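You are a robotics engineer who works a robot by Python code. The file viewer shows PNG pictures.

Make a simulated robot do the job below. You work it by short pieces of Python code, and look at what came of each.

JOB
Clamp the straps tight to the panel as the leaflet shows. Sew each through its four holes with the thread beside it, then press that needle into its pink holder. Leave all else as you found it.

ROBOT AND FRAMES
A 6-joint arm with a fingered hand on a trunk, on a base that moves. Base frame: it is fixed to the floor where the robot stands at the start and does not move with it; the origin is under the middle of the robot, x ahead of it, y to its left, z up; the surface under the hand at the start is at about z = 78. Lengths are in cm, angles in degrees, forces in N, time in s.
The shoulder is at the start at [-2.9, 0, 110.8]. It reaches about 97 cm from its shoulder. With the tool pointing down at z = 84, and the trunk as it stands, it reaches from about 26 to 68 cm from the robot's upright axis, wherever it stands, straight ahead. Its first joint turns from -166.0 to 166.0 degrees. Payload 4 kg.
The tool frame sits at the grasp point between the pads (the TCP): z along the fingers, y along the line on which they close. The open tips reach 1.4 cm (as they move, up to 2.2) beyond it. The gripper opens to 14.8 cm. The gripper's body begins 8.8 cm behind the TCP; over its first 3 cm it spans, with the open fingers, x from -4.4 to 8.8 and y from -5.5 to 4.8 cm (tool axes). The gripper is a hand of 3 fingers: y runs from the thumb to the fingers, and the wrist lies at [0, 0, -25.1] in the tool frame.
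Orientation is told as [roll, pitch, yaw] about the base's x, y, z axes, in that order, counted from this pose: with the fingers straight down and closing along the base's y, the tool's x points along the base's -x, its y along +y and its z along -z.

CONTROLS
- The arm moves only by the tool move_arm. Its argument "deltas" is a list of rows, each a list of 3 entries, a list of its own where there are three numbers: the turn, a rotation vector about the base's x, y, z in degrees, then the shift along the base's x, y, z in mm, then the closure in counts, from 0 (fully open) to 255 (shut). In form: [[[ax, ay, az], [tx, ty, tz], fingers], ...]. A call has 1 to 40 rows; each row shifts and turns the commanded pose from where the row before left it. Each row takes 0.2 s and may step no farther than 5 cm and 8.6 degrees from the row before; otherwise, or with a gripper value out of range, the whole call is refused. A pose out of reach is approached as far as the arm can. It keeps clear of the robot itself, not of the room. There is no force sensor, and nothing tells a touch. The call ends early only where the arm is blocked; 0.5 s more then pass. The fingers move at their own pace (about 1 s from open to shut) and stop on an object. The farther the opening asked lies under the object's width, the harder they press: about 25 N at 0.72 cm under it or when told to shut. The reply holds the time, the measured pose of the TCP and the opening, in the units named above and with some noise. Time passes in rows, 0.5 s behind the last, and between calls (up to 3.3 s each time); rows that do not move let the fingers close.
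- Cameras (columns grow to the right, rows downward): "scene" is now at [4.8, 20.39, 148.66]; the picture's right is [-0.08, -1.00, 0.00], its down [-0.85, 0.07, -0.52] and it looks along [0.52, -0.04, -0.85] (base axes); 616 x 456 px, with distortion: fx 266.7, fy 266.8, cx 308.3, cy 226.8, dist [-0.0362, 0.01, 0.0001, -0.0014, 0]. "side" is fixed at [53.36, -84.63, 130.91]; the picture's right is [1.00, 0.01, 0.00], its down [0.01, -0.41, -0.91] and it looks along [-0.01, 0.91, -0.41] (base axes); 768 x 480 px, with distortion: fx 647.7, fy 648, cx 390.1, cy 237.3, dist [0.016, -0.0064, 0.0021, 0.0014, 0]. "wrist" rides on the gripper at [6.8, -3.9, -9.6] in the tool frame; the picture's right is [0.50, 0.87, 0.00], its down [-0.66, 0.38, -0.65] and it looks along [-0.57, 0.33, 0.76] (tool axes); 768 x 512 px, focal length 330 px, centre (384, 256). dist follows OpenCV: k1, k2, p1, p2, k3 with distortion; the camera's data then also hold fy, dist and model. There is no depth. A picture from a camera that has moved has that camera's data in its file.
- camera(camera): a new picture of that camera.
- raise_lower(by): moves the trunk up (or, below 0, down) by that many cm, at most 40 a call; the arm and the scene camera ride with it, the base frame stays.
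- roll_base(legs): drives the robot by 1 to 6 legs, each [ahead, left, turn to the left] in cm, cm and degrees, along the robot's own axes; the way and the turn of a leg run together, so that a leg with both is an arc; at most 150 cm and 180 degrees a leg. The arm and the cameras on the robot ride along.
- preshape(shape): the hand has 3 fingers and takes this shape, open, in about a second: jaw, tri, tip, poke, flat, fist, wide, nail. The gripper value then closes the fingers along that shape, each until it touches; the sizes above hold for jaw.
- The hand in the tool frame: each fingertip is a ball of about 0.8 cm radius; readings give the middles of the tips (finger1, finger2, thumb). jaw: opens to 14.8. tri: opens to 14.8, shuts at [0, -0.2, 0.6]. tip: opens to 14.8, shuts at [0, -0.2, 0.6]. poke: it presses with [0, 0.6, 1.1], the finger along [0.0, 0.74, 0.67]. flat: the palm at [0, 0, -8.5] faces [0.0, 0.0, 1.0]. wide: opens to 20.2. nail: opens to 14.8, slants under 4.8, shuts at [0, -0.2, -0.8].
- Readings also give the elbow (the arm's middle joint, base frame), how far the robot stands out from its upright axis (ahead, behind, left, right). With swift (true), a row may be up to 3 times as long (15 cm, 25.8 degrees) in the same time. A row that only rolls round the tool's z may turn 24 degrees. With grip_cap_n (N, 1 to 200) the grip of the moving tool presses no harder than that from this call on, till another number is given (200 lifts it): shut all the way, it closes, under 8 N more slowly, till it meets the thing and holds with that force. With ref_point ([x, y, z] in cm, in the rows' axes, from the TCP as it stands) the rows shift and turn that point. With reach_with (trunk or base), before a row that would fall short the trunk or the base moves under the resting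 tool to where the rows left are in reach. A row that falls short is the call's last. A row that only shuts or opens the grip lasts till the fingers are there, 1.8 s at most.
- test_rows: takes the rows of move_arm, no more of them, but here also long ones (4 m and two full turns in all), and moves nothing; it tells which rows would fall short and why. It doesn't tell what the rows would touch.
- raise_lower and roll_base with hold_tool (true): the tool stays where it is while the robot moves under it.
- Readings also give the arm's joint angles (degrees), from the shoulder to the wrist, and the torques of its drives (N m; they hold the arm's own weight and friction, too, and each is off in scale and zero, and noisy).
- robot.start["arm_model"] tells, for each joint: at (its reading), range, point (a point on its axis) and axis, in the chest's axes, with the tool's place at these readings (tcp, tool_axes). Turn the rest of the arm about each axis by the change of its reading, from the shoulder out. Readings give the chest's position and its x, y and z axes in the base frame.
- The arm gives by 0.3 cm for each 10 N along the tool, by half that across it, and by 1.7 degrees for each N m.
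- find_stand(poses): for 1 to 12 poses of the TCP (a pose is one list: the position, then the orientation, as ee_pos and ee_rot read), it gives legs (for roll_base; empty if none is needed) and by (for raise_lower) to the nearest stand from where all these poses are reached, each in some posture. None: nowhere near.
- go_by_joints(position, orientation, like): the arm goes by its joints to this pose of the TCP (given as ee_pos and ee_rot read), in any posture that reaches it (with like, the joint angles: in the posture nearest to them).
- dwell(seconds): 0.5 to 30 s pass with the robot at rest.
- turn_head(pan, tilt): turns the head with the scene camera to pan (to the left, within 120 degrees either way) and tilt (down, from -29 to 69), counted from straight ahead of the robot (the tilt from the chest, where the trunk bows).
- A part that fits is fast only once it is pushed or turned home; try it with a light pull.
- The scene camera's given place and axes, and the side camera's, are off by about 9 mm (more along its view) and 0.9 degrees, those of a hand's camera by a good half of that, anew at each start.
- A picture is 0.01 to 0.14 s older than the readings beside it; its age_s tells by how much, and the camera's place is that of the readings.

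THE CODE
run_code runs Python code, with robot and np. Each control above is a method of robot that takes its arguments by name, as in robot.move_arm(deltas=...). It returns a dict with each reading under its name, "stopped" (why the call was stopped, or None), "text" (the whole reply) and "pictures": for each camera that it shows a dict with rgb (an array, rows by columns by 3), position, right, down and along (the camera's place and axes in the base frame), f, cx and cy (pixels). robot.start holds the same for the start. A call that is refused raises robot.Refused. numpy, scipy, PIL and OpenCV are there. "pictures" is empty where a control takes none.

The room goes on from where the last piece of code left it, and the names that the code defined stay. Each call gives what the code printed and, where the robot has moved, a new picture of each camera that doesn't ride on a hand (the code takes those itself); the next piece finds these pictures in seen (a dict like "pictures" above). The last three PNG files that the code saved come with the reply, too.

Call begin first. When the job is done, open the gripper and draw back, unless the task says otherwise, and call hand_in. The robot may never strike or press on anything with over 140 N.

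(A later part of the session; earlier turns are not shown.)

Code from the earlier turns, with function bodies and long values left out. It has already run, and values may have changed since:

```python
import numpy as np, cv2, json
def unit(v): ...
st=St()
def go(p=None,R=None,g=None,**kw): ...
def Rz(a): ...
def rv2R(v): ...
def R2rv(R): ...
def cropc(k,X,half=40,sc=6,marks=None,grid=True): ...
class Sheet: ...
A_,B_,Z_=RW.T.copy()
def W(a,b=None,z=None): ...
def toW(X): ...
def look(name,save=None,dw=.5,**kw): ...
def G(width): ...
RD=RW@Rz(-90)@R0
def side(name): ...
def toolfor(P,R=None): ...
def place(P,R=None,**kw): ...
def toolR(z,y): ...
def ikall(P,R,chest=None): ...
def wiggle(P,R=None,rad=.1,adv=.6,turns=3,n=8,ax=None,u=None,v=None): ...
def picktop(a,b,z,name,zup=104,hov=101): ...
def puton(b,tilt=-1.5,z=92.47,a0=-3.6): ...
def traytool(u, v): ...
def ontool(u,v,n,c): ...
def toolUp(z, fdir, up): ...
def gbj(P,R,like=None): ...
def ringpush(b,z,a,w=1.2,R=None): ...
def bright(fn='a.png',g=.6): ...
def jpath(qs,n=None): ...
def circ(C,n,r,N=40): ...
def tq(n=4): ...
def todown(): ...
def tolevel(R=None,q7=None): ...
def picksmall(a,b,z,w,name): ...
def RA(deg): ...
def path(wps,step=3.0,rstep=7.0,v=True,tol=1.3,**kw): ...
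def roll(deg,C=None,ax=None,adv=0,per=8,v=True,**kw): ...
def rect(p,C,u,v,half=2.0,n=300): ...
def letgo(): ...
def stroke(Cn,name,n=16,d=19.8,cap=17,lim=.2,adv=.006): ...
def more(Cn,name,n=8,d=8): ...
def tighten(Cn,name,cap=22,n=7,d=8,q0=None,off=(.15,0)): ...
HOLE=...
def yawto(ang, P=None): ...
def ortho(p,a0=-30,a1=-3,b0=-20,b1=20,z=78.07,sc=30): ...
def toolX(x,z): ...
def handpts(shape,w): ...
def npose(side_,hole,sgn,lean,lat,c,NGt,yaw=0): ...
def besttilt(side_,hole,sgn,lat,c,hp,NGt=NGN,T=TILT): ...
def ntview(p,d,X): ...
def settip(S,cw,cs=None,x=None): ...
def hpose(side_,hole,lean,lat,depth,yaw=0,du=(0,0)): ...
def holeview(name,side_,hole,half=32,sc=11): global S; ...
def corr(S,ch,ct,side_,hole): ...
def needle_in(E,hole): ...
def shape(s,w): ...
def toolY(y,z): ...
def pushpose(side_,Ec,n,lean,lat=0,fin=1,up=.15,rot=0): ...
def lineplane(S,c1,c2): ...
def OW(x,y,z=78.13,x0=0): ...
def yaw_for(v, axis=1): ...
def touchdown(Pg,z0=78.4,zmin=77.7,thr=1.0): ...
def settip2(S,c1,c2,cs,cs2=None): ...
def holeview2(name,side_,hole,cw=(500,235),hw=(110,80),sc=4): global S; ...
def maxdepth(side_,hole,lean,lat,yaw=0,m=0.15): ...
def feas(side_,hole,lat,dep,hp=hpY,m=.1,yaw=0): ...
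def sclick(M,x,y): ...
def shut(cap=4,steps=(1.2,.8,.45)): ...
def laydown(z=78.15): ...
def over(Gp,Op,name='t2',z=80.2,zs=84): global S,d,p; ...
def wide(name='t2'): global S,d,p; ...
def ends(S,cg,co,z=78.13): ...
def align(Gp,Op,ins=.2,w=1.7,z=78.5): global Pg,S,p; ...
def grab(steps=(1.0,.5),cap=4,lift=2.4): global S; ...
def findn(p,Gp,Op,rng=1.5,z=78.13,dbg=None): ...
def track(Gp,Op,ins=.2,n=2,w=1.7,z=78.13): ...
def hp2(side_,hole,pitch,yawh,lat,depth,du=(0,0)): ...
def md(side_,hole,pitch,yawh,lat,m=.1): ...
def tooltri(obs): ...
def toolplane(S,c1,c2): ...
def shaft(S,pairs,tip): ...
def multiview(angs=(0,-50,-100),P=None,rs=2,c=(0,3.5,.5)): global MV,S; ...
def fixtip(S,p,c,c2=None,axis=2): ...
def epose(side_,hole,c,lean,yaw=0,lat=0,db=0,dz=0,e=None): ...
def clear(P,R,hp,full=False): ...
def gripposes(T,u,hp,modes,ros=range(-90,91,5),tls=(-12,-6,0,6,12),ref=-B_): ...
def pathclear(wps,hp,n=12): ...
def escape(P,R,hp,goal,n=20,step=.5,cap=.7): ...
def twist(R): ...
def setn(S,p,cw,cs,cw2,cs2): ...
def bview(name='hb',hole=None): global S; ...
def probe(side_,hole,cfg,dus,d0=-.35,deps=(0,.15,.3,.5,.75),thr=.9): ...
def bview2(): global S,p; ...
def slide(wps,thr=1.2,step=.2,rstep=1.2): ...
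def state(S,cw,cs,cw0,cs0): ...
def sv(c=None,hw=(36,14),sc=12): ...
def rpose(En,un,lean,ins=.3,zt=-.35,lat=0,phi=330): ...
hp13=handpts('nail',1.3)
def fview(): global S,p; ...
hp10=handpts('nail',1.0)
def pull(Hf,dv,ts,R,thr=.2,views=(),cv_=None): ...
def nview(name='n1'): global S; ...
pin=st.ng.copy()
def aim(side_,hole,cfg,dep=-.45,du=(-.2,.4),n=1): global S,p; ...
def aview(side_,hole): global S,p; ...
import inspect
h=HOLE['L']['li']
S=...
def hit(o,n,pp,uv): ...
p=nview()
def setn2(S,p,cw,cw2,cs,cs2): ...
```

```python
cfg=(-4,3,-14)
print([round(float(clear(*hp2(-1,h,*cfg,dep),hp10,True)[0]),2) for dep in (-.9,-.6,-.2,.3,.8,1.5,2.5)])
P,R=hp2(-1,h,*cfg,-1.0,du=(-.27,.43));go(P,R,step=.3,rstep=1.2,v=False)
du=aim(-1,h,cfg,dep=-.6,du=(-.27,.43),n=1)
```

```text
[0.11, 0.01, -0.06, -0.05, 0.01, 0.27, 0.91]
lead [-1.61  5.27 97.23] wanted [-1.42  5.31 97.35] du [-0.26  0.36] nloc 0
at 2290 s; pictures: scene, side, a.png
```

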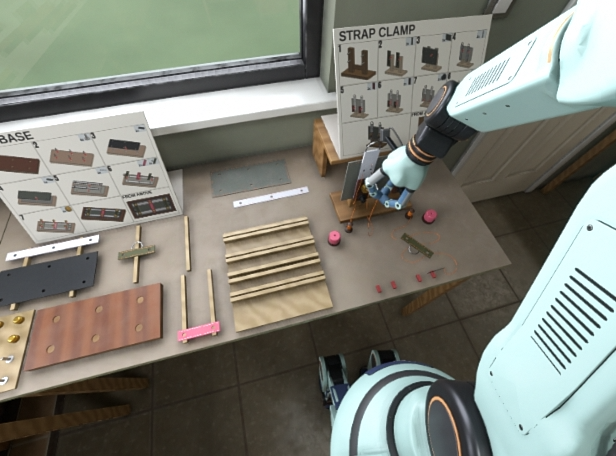

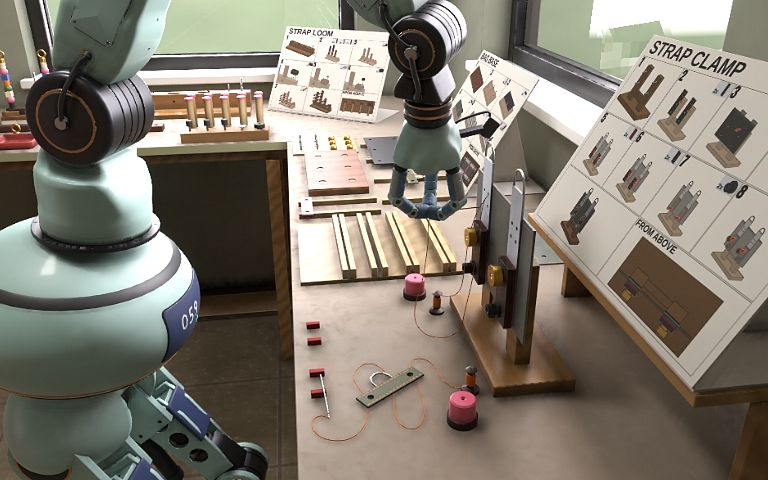

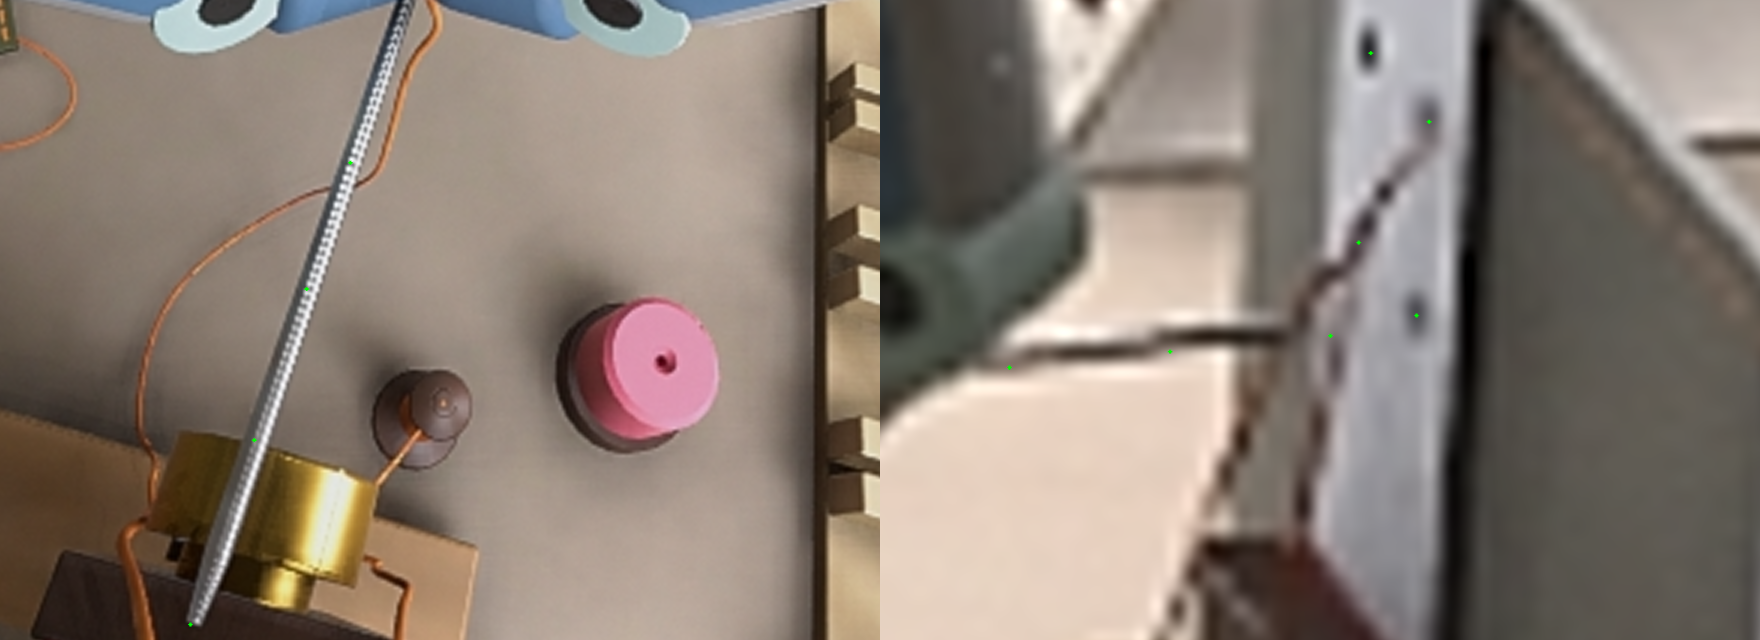

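```python
res=probe(-1,h,cfg,[(-.28,.42)],d0=-.2,deps=(.1,.25,.4,.55,.7,.9,1.1,1.4),thr=.8)
print(res);aview(-1,h)
```

```text
du (-0.28, 0.42) depth 0.7 F [0.2, 0.1, 0.1, 0.2, 2.0]
None
at 2298 s; pictures: scene, side, a.png
```

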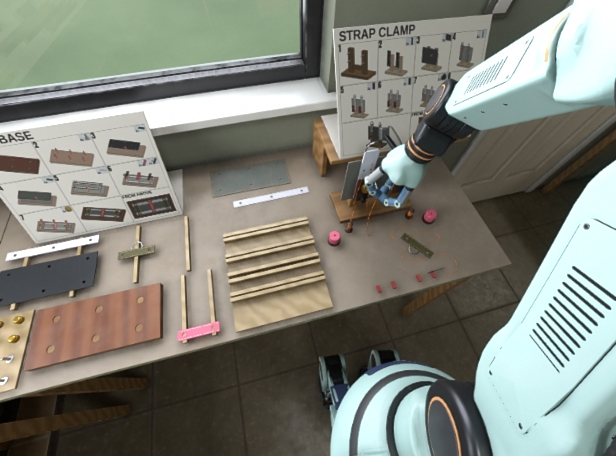

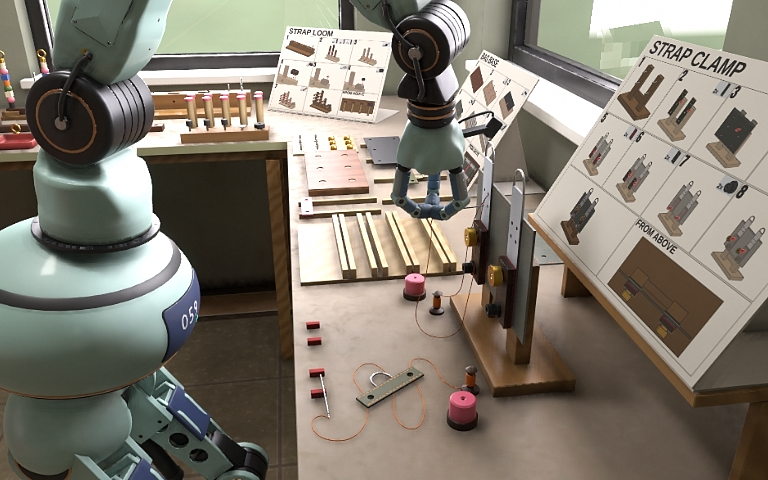

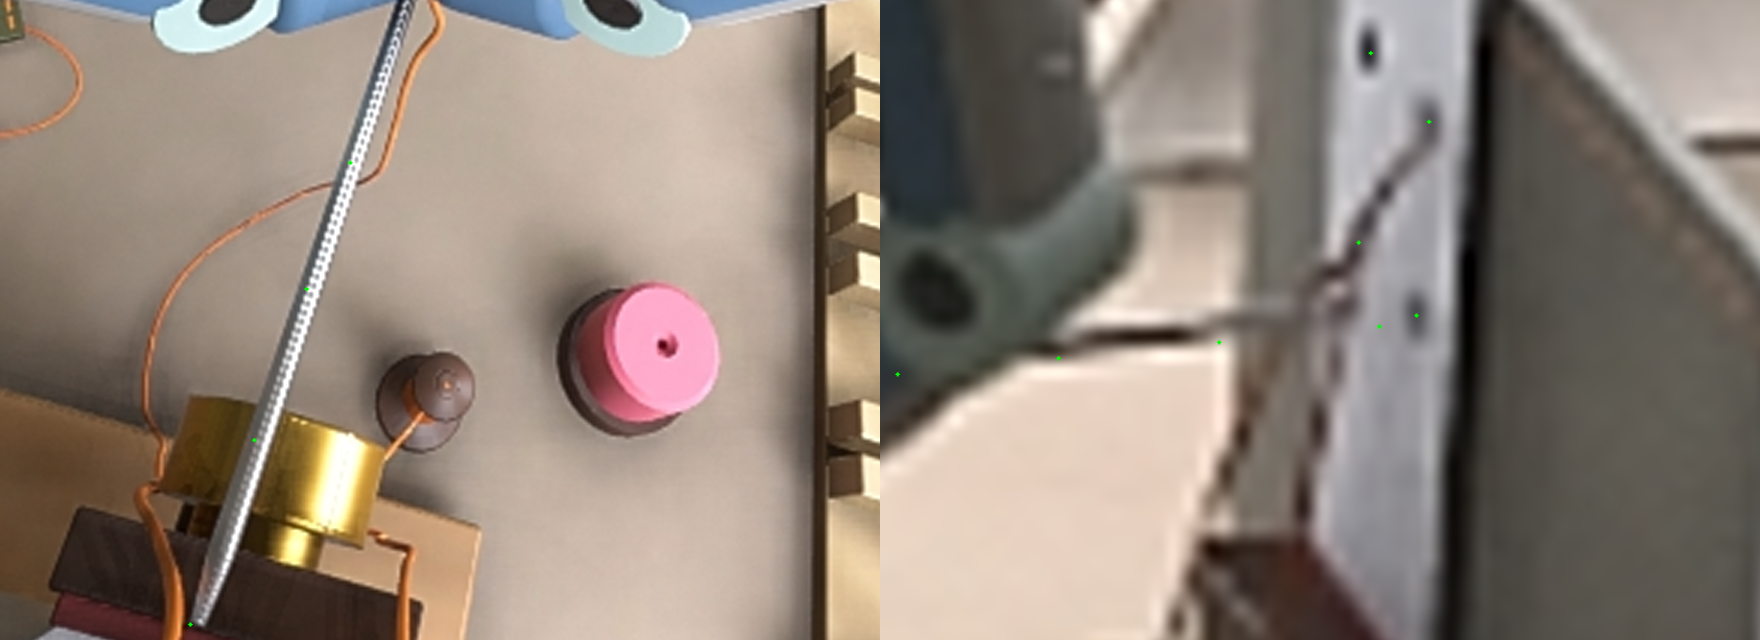

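```python
du=(-.28,.34);fr=[];t0=None
go(*hp2(-1,h,*cfg,-.2,du=du),step=.15,v=False);t0=tq(2)
for dep in (.2,.45,.6,.75,.9):
    go(*hp2(-1,h,*cfg,dep,du=du),step=.15,v=False);t=tq(1)-t0;print(dep,np.round(t,2))
    p=look('x',v=False,dw=0) if False else None
    fr.append(cropc(side('s'),W(-1.6,*h),(20,12),14,marks=[W(-.82,*h)]))
    if np.hypot(t[5],t[4]*.5)>.2: break
p=look('x',v=False)
fr.append(cropc(p,(430,40),(70,42),4))
S=Sheet(fr,'a.png',cols=3) if 'cols' in inspect.signature(Sheet.__init__).parameters else Sheet(fr,'a.png')
```

```text
0.2 [-0.07 -0.14 -0.08 -0.05 -0.02  0.02 -0.02]
0.45 [-0.41 -0.66  0.04 -2.88  0.3  -0.8  -0.01]
at 2304 s; pictures: scene, side, a.png
```

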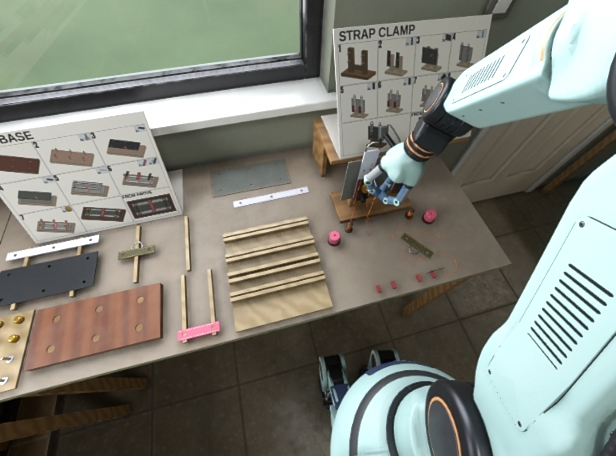

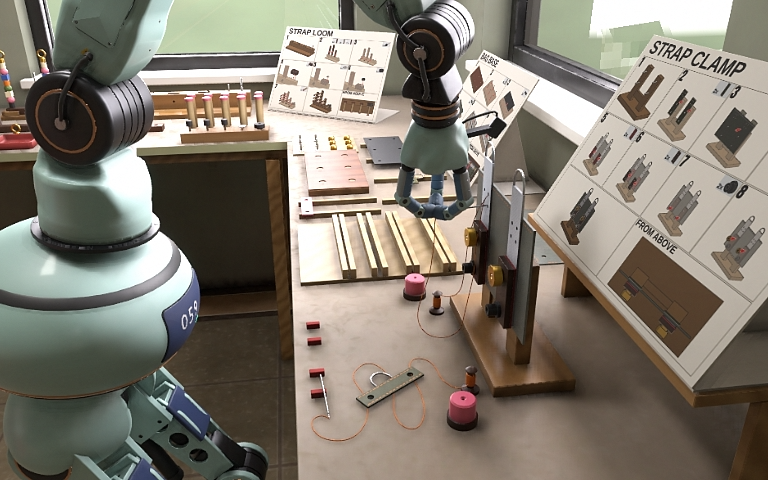

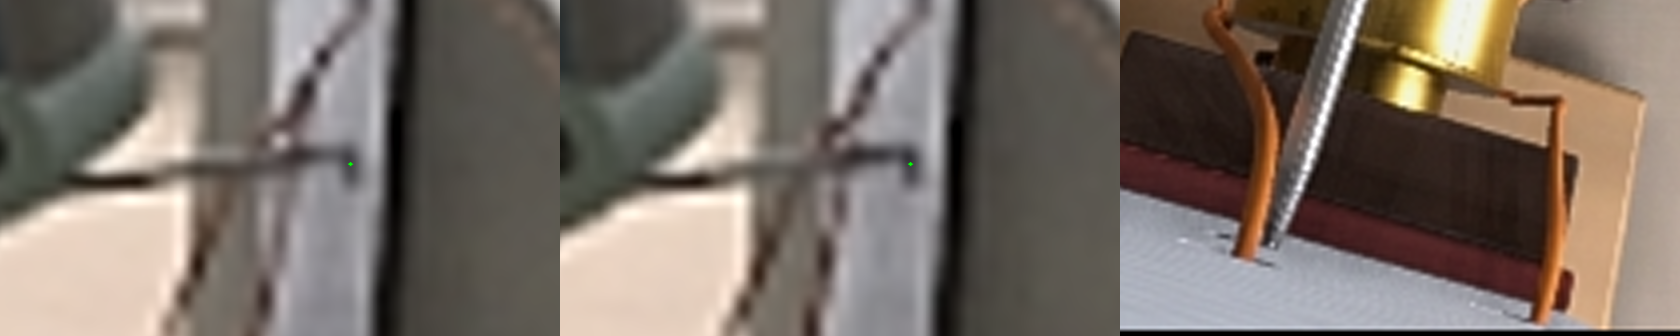

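```python
go(*hp2(-1,h,*cfg,.1,du=du),step=.15,v=False)
p2=look('x2',v=False)
mk=lambda p:[W(-.82,*x) for x in HOLE['L'].values()]+[p['TP']+p['TR']@st.nt]
S=Sheet([cropc(p,(440,25),(55,30),8,marks=mk(p)),cropc(p2,(440,25),(55,30),8,marks=mk(p2))],'a.png')
```

```text
at 2305 s; pictures: scene, side, a.png
```

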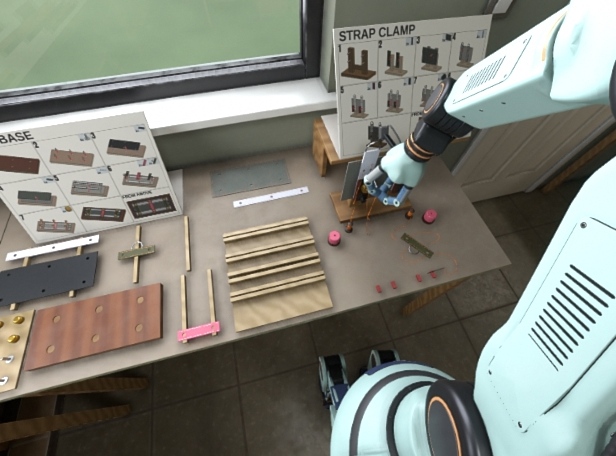

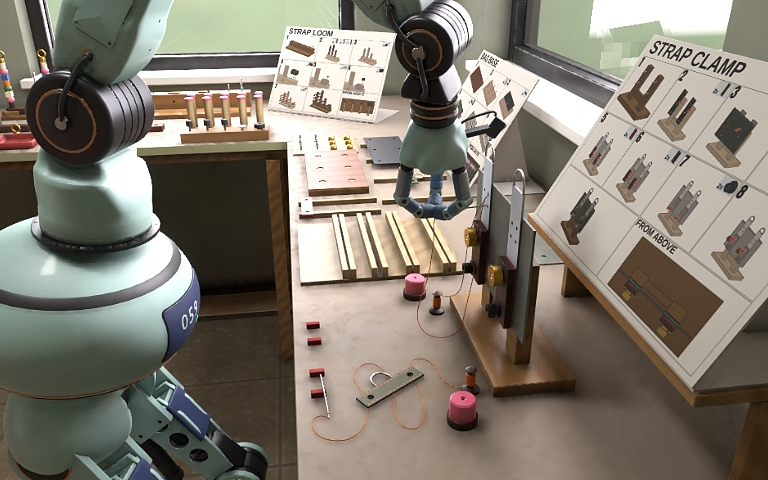

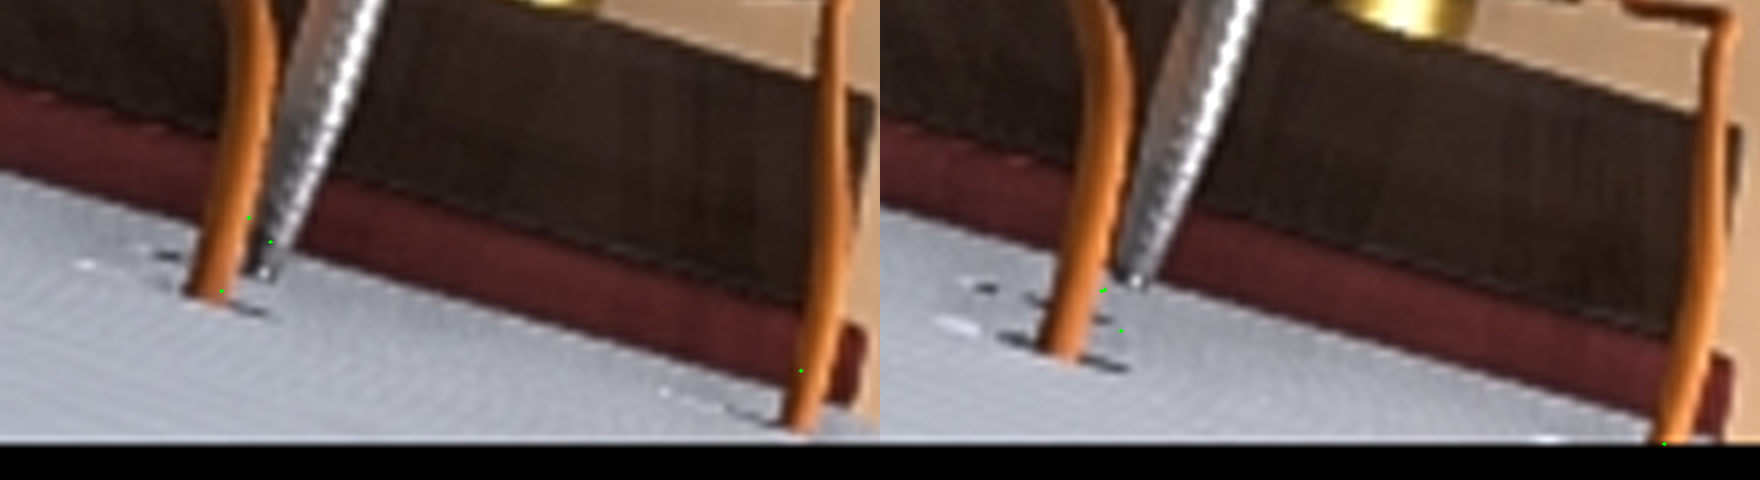

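```python
go(*hp2(-1,h,*cfg,-.1,du=du),step=.15,v=False)
res=probe(-1,h,cfg,[(-.53,.36)],d0=-.1,deps=(.2,.4,.6,.8,1.1,1.4),thr=.8)
print(res);p=look('x2',v=False)
S=Sheet([cropc(p,(420,60),(110,80),4,marks=mk(p)),cropc(side('s'),W(-1.6,*h),(27.5,20),16,marks=[W(-.82,*h)])],'a.png')
```

```text
du (-0.53, 0.36) depth 1.4 F [0.4, 0.1, 0.2, 0.4, 0.2, 0.1]
(-0.53, 0.36)
at 2313 s; pictures: scene, side, a.png
```

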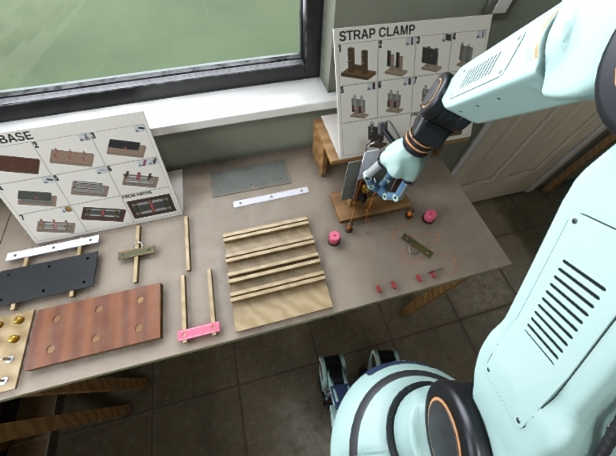

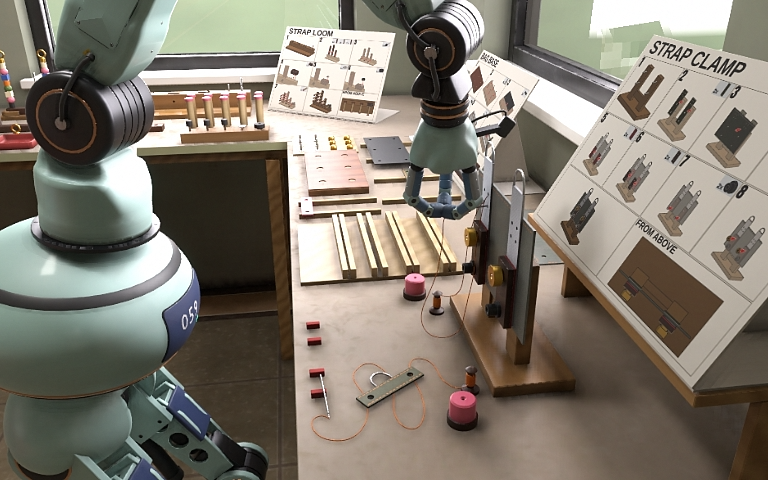

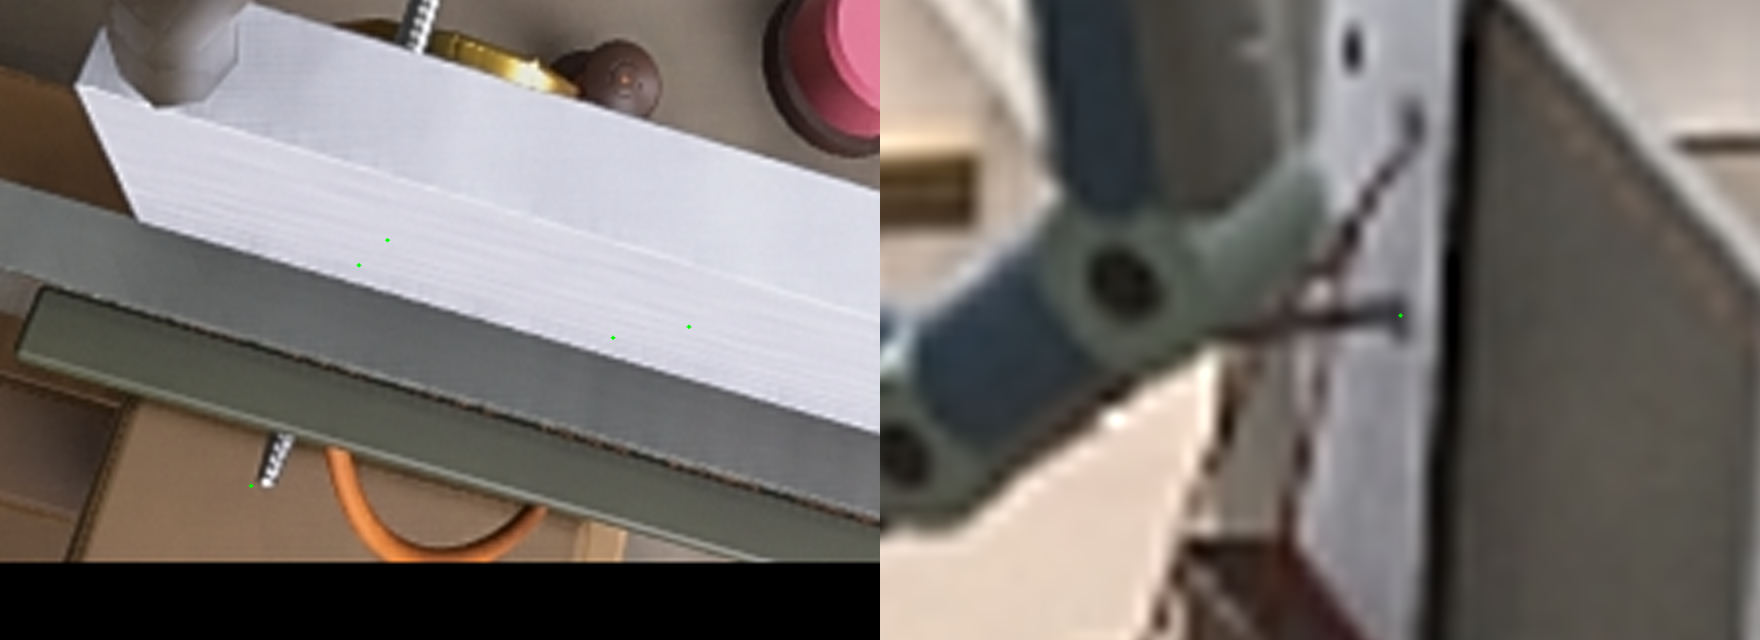

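```python
pin=st.ng.copy()
print(toW(st.p+st.R@pin))
for yw in (-104,-108,-112):
  print(yw,np.degrees(np.linalg.norm(R2rv(epose(-1,h,5.75,4,yw,-14)[1]@st.R.T))))
for c,lean in ((5.5,4),(4.5,5),(3.5,9),(3,12),(2.9,13)):
    print(c,lean,[round(float(clear(*epose(-1,h,c,lean,yw,-12,-.3,0,pin),hp10,True)[0]),2) for yw in (-108,-112,-116,-120)],[round(float(clear(*epose(-1,h,c,lean,yw,-12,-.3,0,pin),hp13,True)[0]),2) for yw in (-108,-112,-116,-120)])
```

```text
[-6.55  5.04 97.35]
-104 3.2398410863252667
-108 1.1584017392675596
-112 4.917999952748177
5.5 4 [0.79, 0.98, 1.2, 1.47] [0.79, 0.98, 1.2, 1.47]
4.5 5 [0.93, 1.22, 1.53, 1.61] [0.86, 1.16, 1.47, 1.6]
3.5 9 [0.26, 0.54, 0.84, 0.97] [0.19, 0.47, 0.78, 0.95]
3 12 [0.04, 0.29, 0.58, 0.72] [-0.03, 0.23, 0.52, 0.71]
2.9 13 [0.03, 0.28, 0.56, 0.7] [-0.03, 0.22, 0.51, 0.69]
at 2313 s; pictures: none, as the robot has not moved
```

```python
db,dz=-.45,.36
ok=slide([epose(-1,h,5.2,4,-109,-14,db+.2,dz-.33,pin),epose(-1,h,4.5,5,-111,-13,db+.1,dz-.2,pin),epose(-1,h,3.6,8,-114,-12,db+.05,dz-.05,pin),epose(-1,h,3.05,10,-116,-12,db+.05,dz,pin)],thr=1.5)
p=look('x2');d=side('s')
mk2=[W(a_,h[0],h[1]) for a_ in (-3.82,-2.82,-.82,.1,1.18,2.18,3.18)]
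S=Sheet([cropc(p,(420,150),(176,128),2.5,marks=mk2),cropc(d,W(0,*h),(44,32),10,marks=mk2)],'a.png')
```

```text
F6 [0.3, -0.2, -0.2, -0.1, -0.6, -0.4, -0.6, -0.4, -1.0]
loc n 0 corr [0. 0. 0. 0. 0. 0.] tool W [-4.48  5.12 97.43] vs cmd [-0.26  0.23 -0.48] [0.05 0.23 0.31]
at 2322 s; pictures: scene, side, a.png
```

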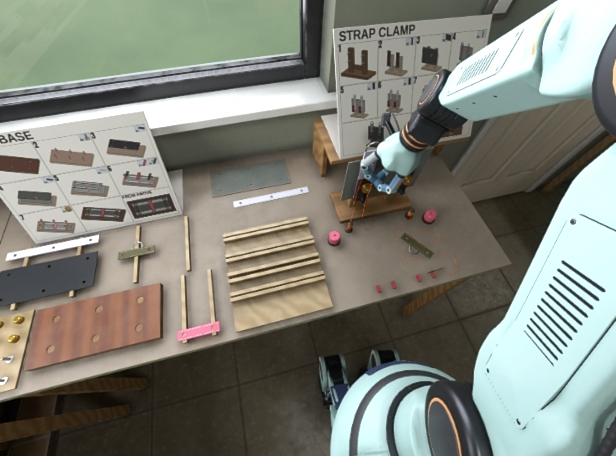

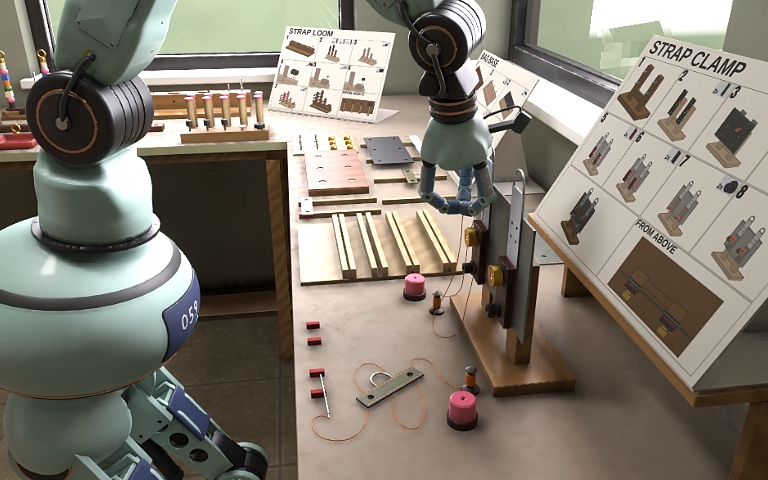

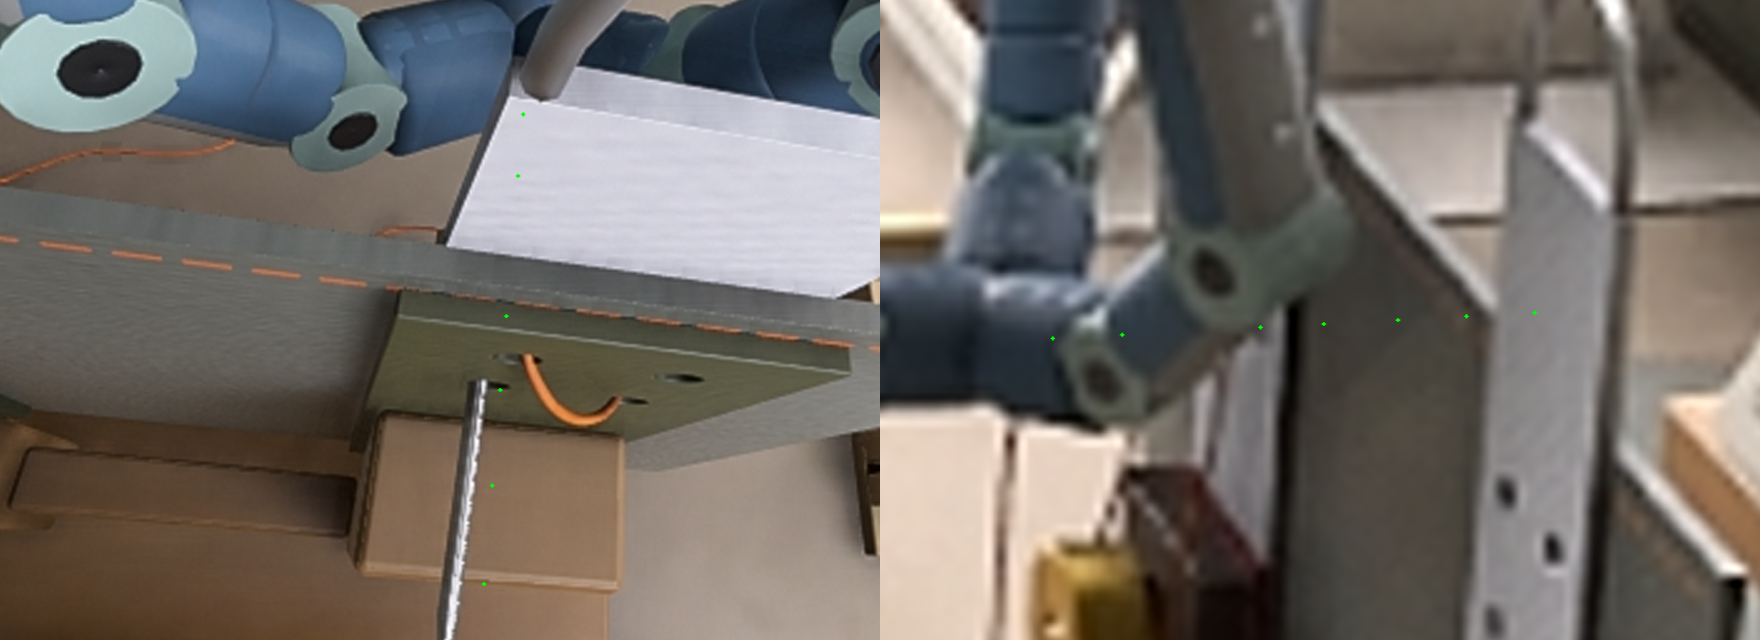

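```python
print(toW(p['TP']+p['TR']@pin),st.last['fingertips'],st.last['joint torques'])
S=Sheet([cropc(p,(400,70),(110,80),4,marks=mk2)],'a.png')
```

```text
[-4.13  5.09 97.3 ] [[0.51, 0.51, -0.82], [-0.41, 0.34, -0.73], [0.01, -0.66, -0.75]] [0.09, -12.91, 0.41, -8.62, -0.05, -0.18, -0.13]
at 2322 s; pictures: a.png
```

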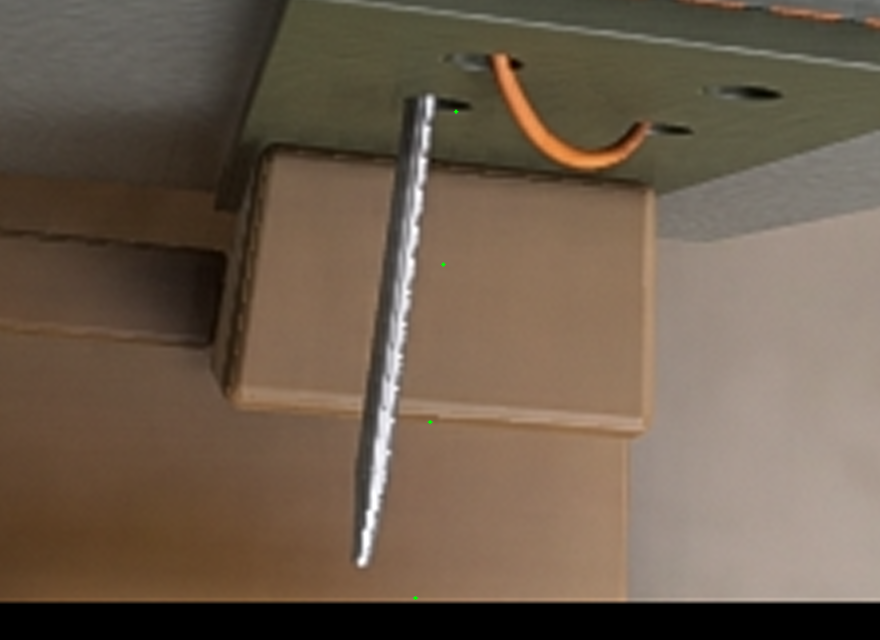

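```python
ok=slide([epose(-1,h,2.76,10,-116,-12,db+.05,dz+.1,pin)],thr=1.5)
def wv(n='x3',c=(400,70)):
    p=look(n,v=False,dw=0.5);return cropc(p,c,(110,80),2.5,marks=mk2)
fr=[wv()]
go(g=G(.45),v=False);fr.append(wv());fr.append(wv())
print(st.last['fingertips'])
S=Sheet(fr,'a.png')
```

```text
F6 [-0.5]
[[0.88, 0.52, -0.86], [-0.94, 0.57, -0.82], [0.04, -1.04, -0.8]]
at 2327 s; pictures: scene, side, a.png
```

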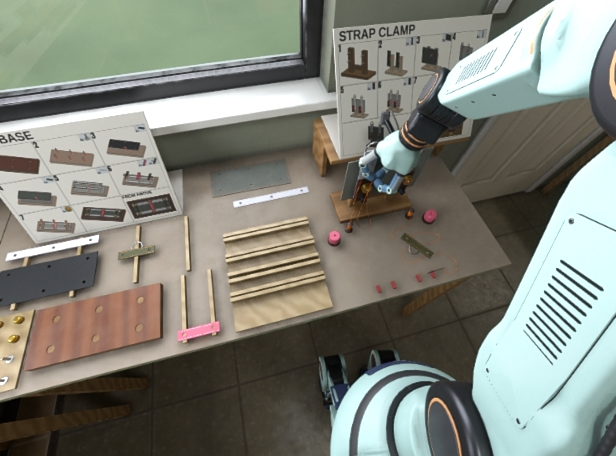

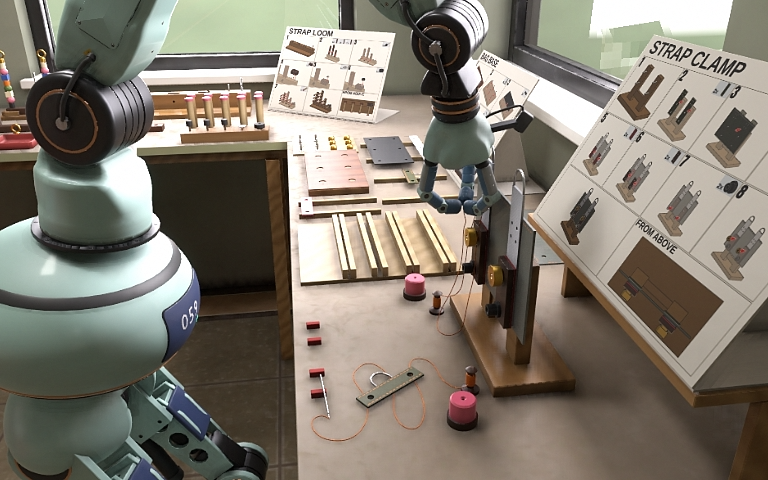

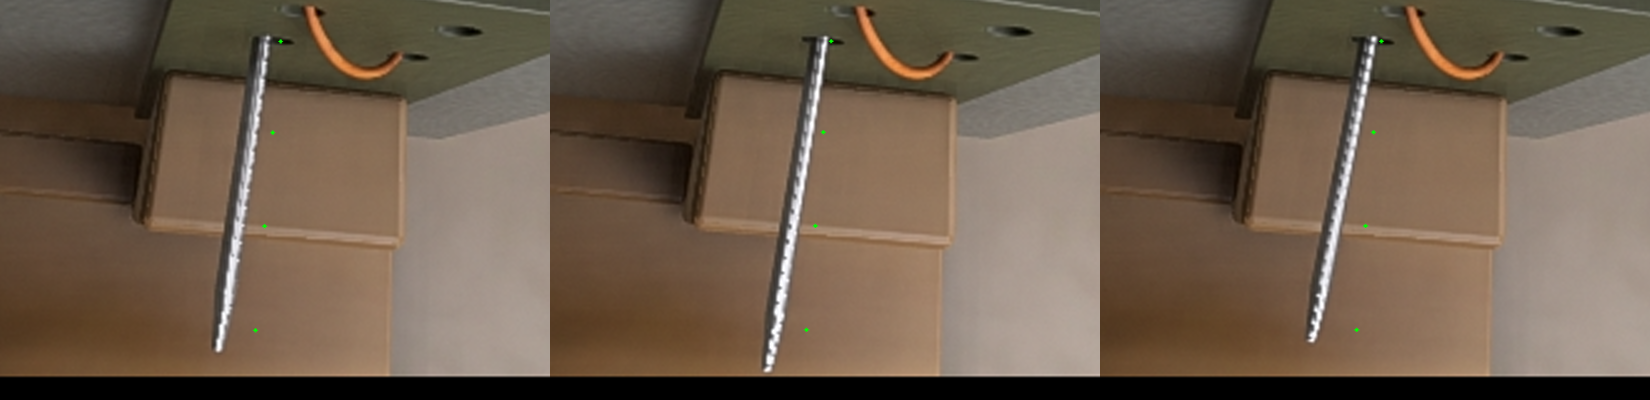

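```python
fr=[wv()]
go(st.p-A_*.5,st.R,step=.2,v=False);fr.append(wv())
go(g=G(1.1),v=False);fr.append(wv())
S=Sheet(fr,'a.png')
```

```text
at 2333 s; pictures: scene, side, a.png
```

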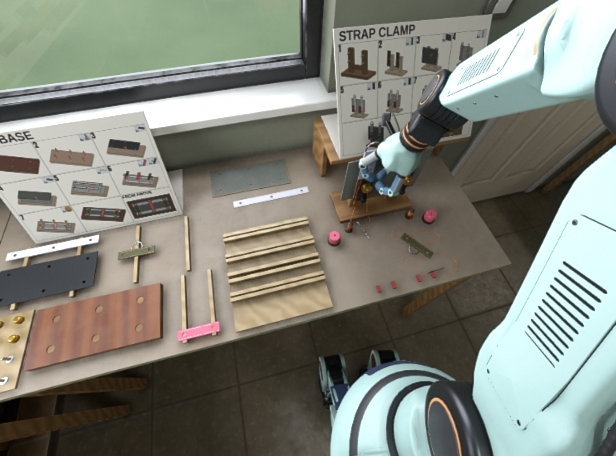

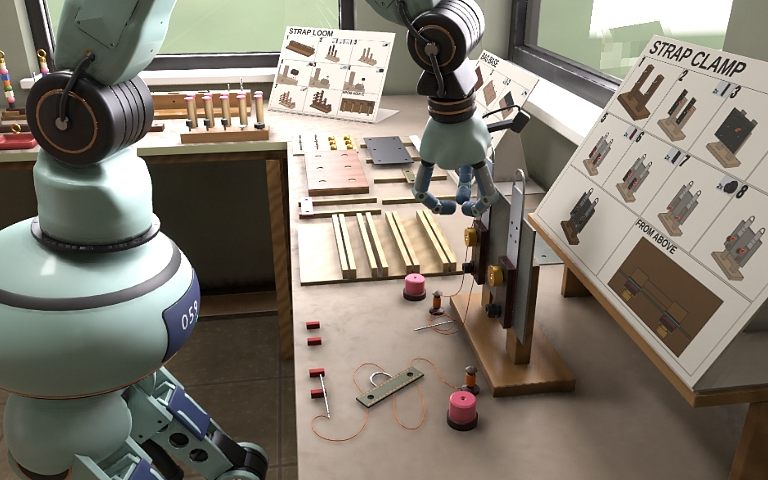

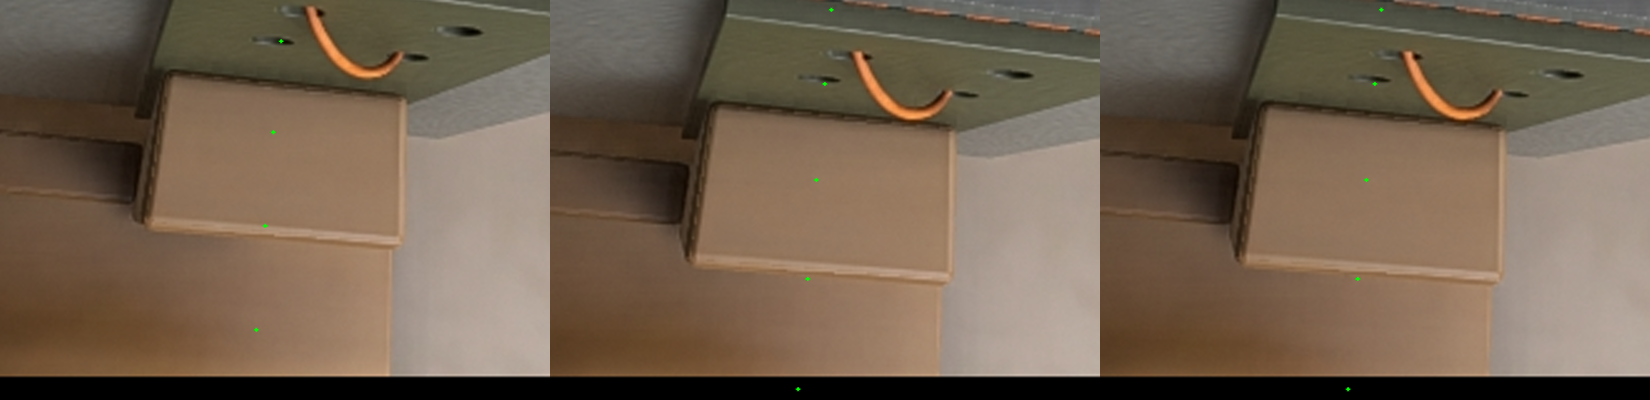

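```python
go(st.p-A_*2+Z_*1,st.R,step=.7,v=False)
go(W(-13,5,99),Rz(-116)@RD,v=False)
p=look('t1');d=side('t1s')
S=Sheet([cropc(p,(384,200),(220,160),2),cropc(d,(440,300),(55,40),8)],'a.png')
```

```text
loc n 2 corr [-0.01  0.06 -0.    0.03  0.01 -0.01] tool W [-13.17   5.47  98.56] vs cmd [-0.17  0.47 -0.44] [-0.01  0.25  0.14]
at 2336 s; pictures: scene, side, a.png
```

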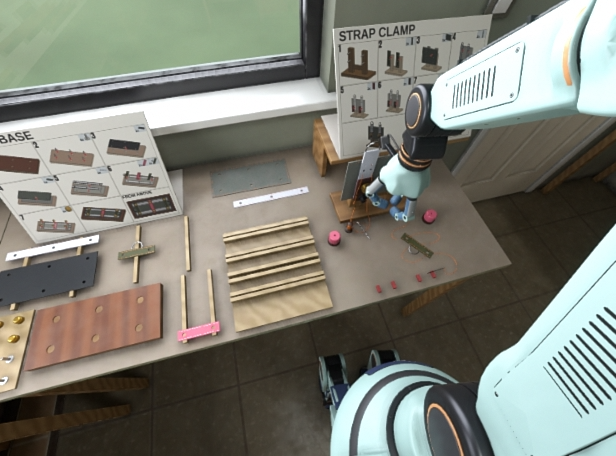

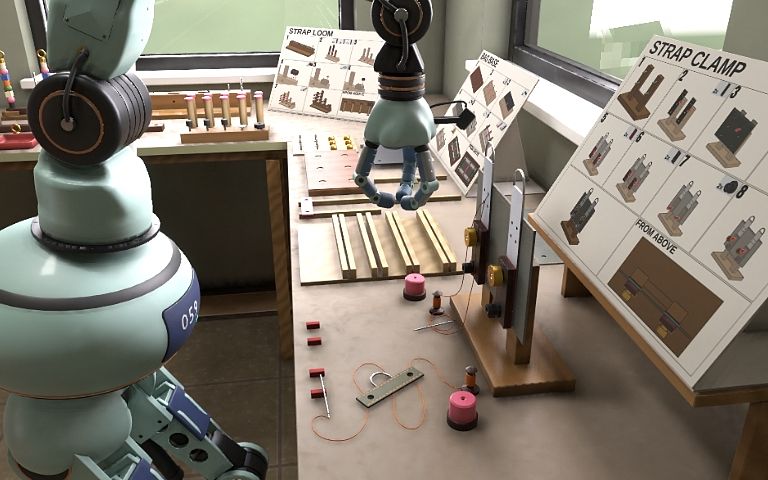

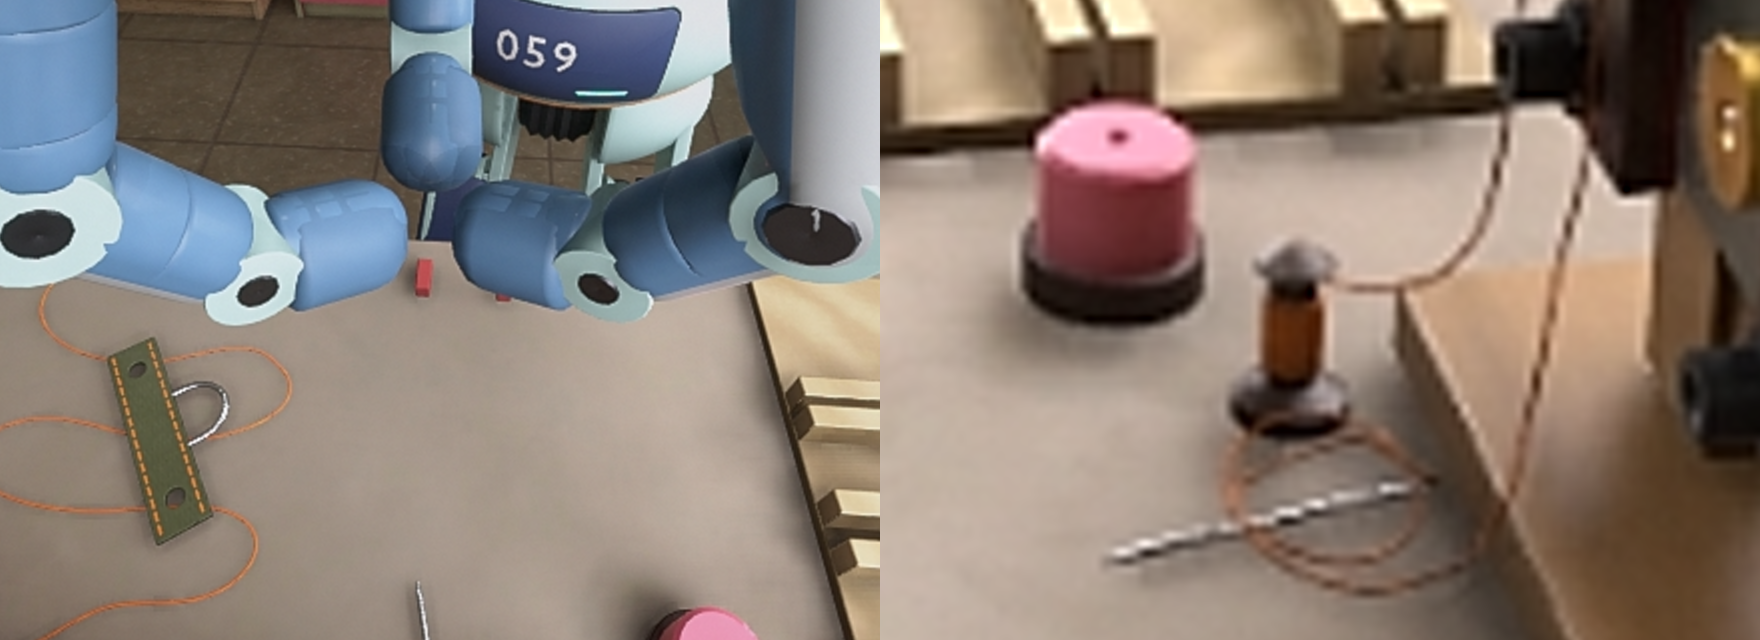

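```python
Gp,Op=ends(S,(1105,560),(1435,484))
print(clear(W(-12,5,90),Rz(-116)@RD,hp13,True)[0])
go(W(-12.5,5,90),rv2R(B_*np.radians(-18))@Rz(-116)@RD,v=False)
p=look('t1');d=side('t1s')
S=Sheet([cropc(p,(Gp+Op)/2+A_*1,(110,80),8,marks=[Gp,Op])],'a.png')
```

```text
grip end [-11.08   4.9   78.13] other [-4.3   6.64 78.13] len 7.0
0.72
loc n 2 corr [ 0.05  0.01 -0.    0.   -0.02 -0.01] tool W [-12.59   5.18  89.46] vs cmd [-0.09  0.18 -0.54] [ 0.12 -0.04  0.15]
at 2338 s; pictures: scene, side, a.png
```

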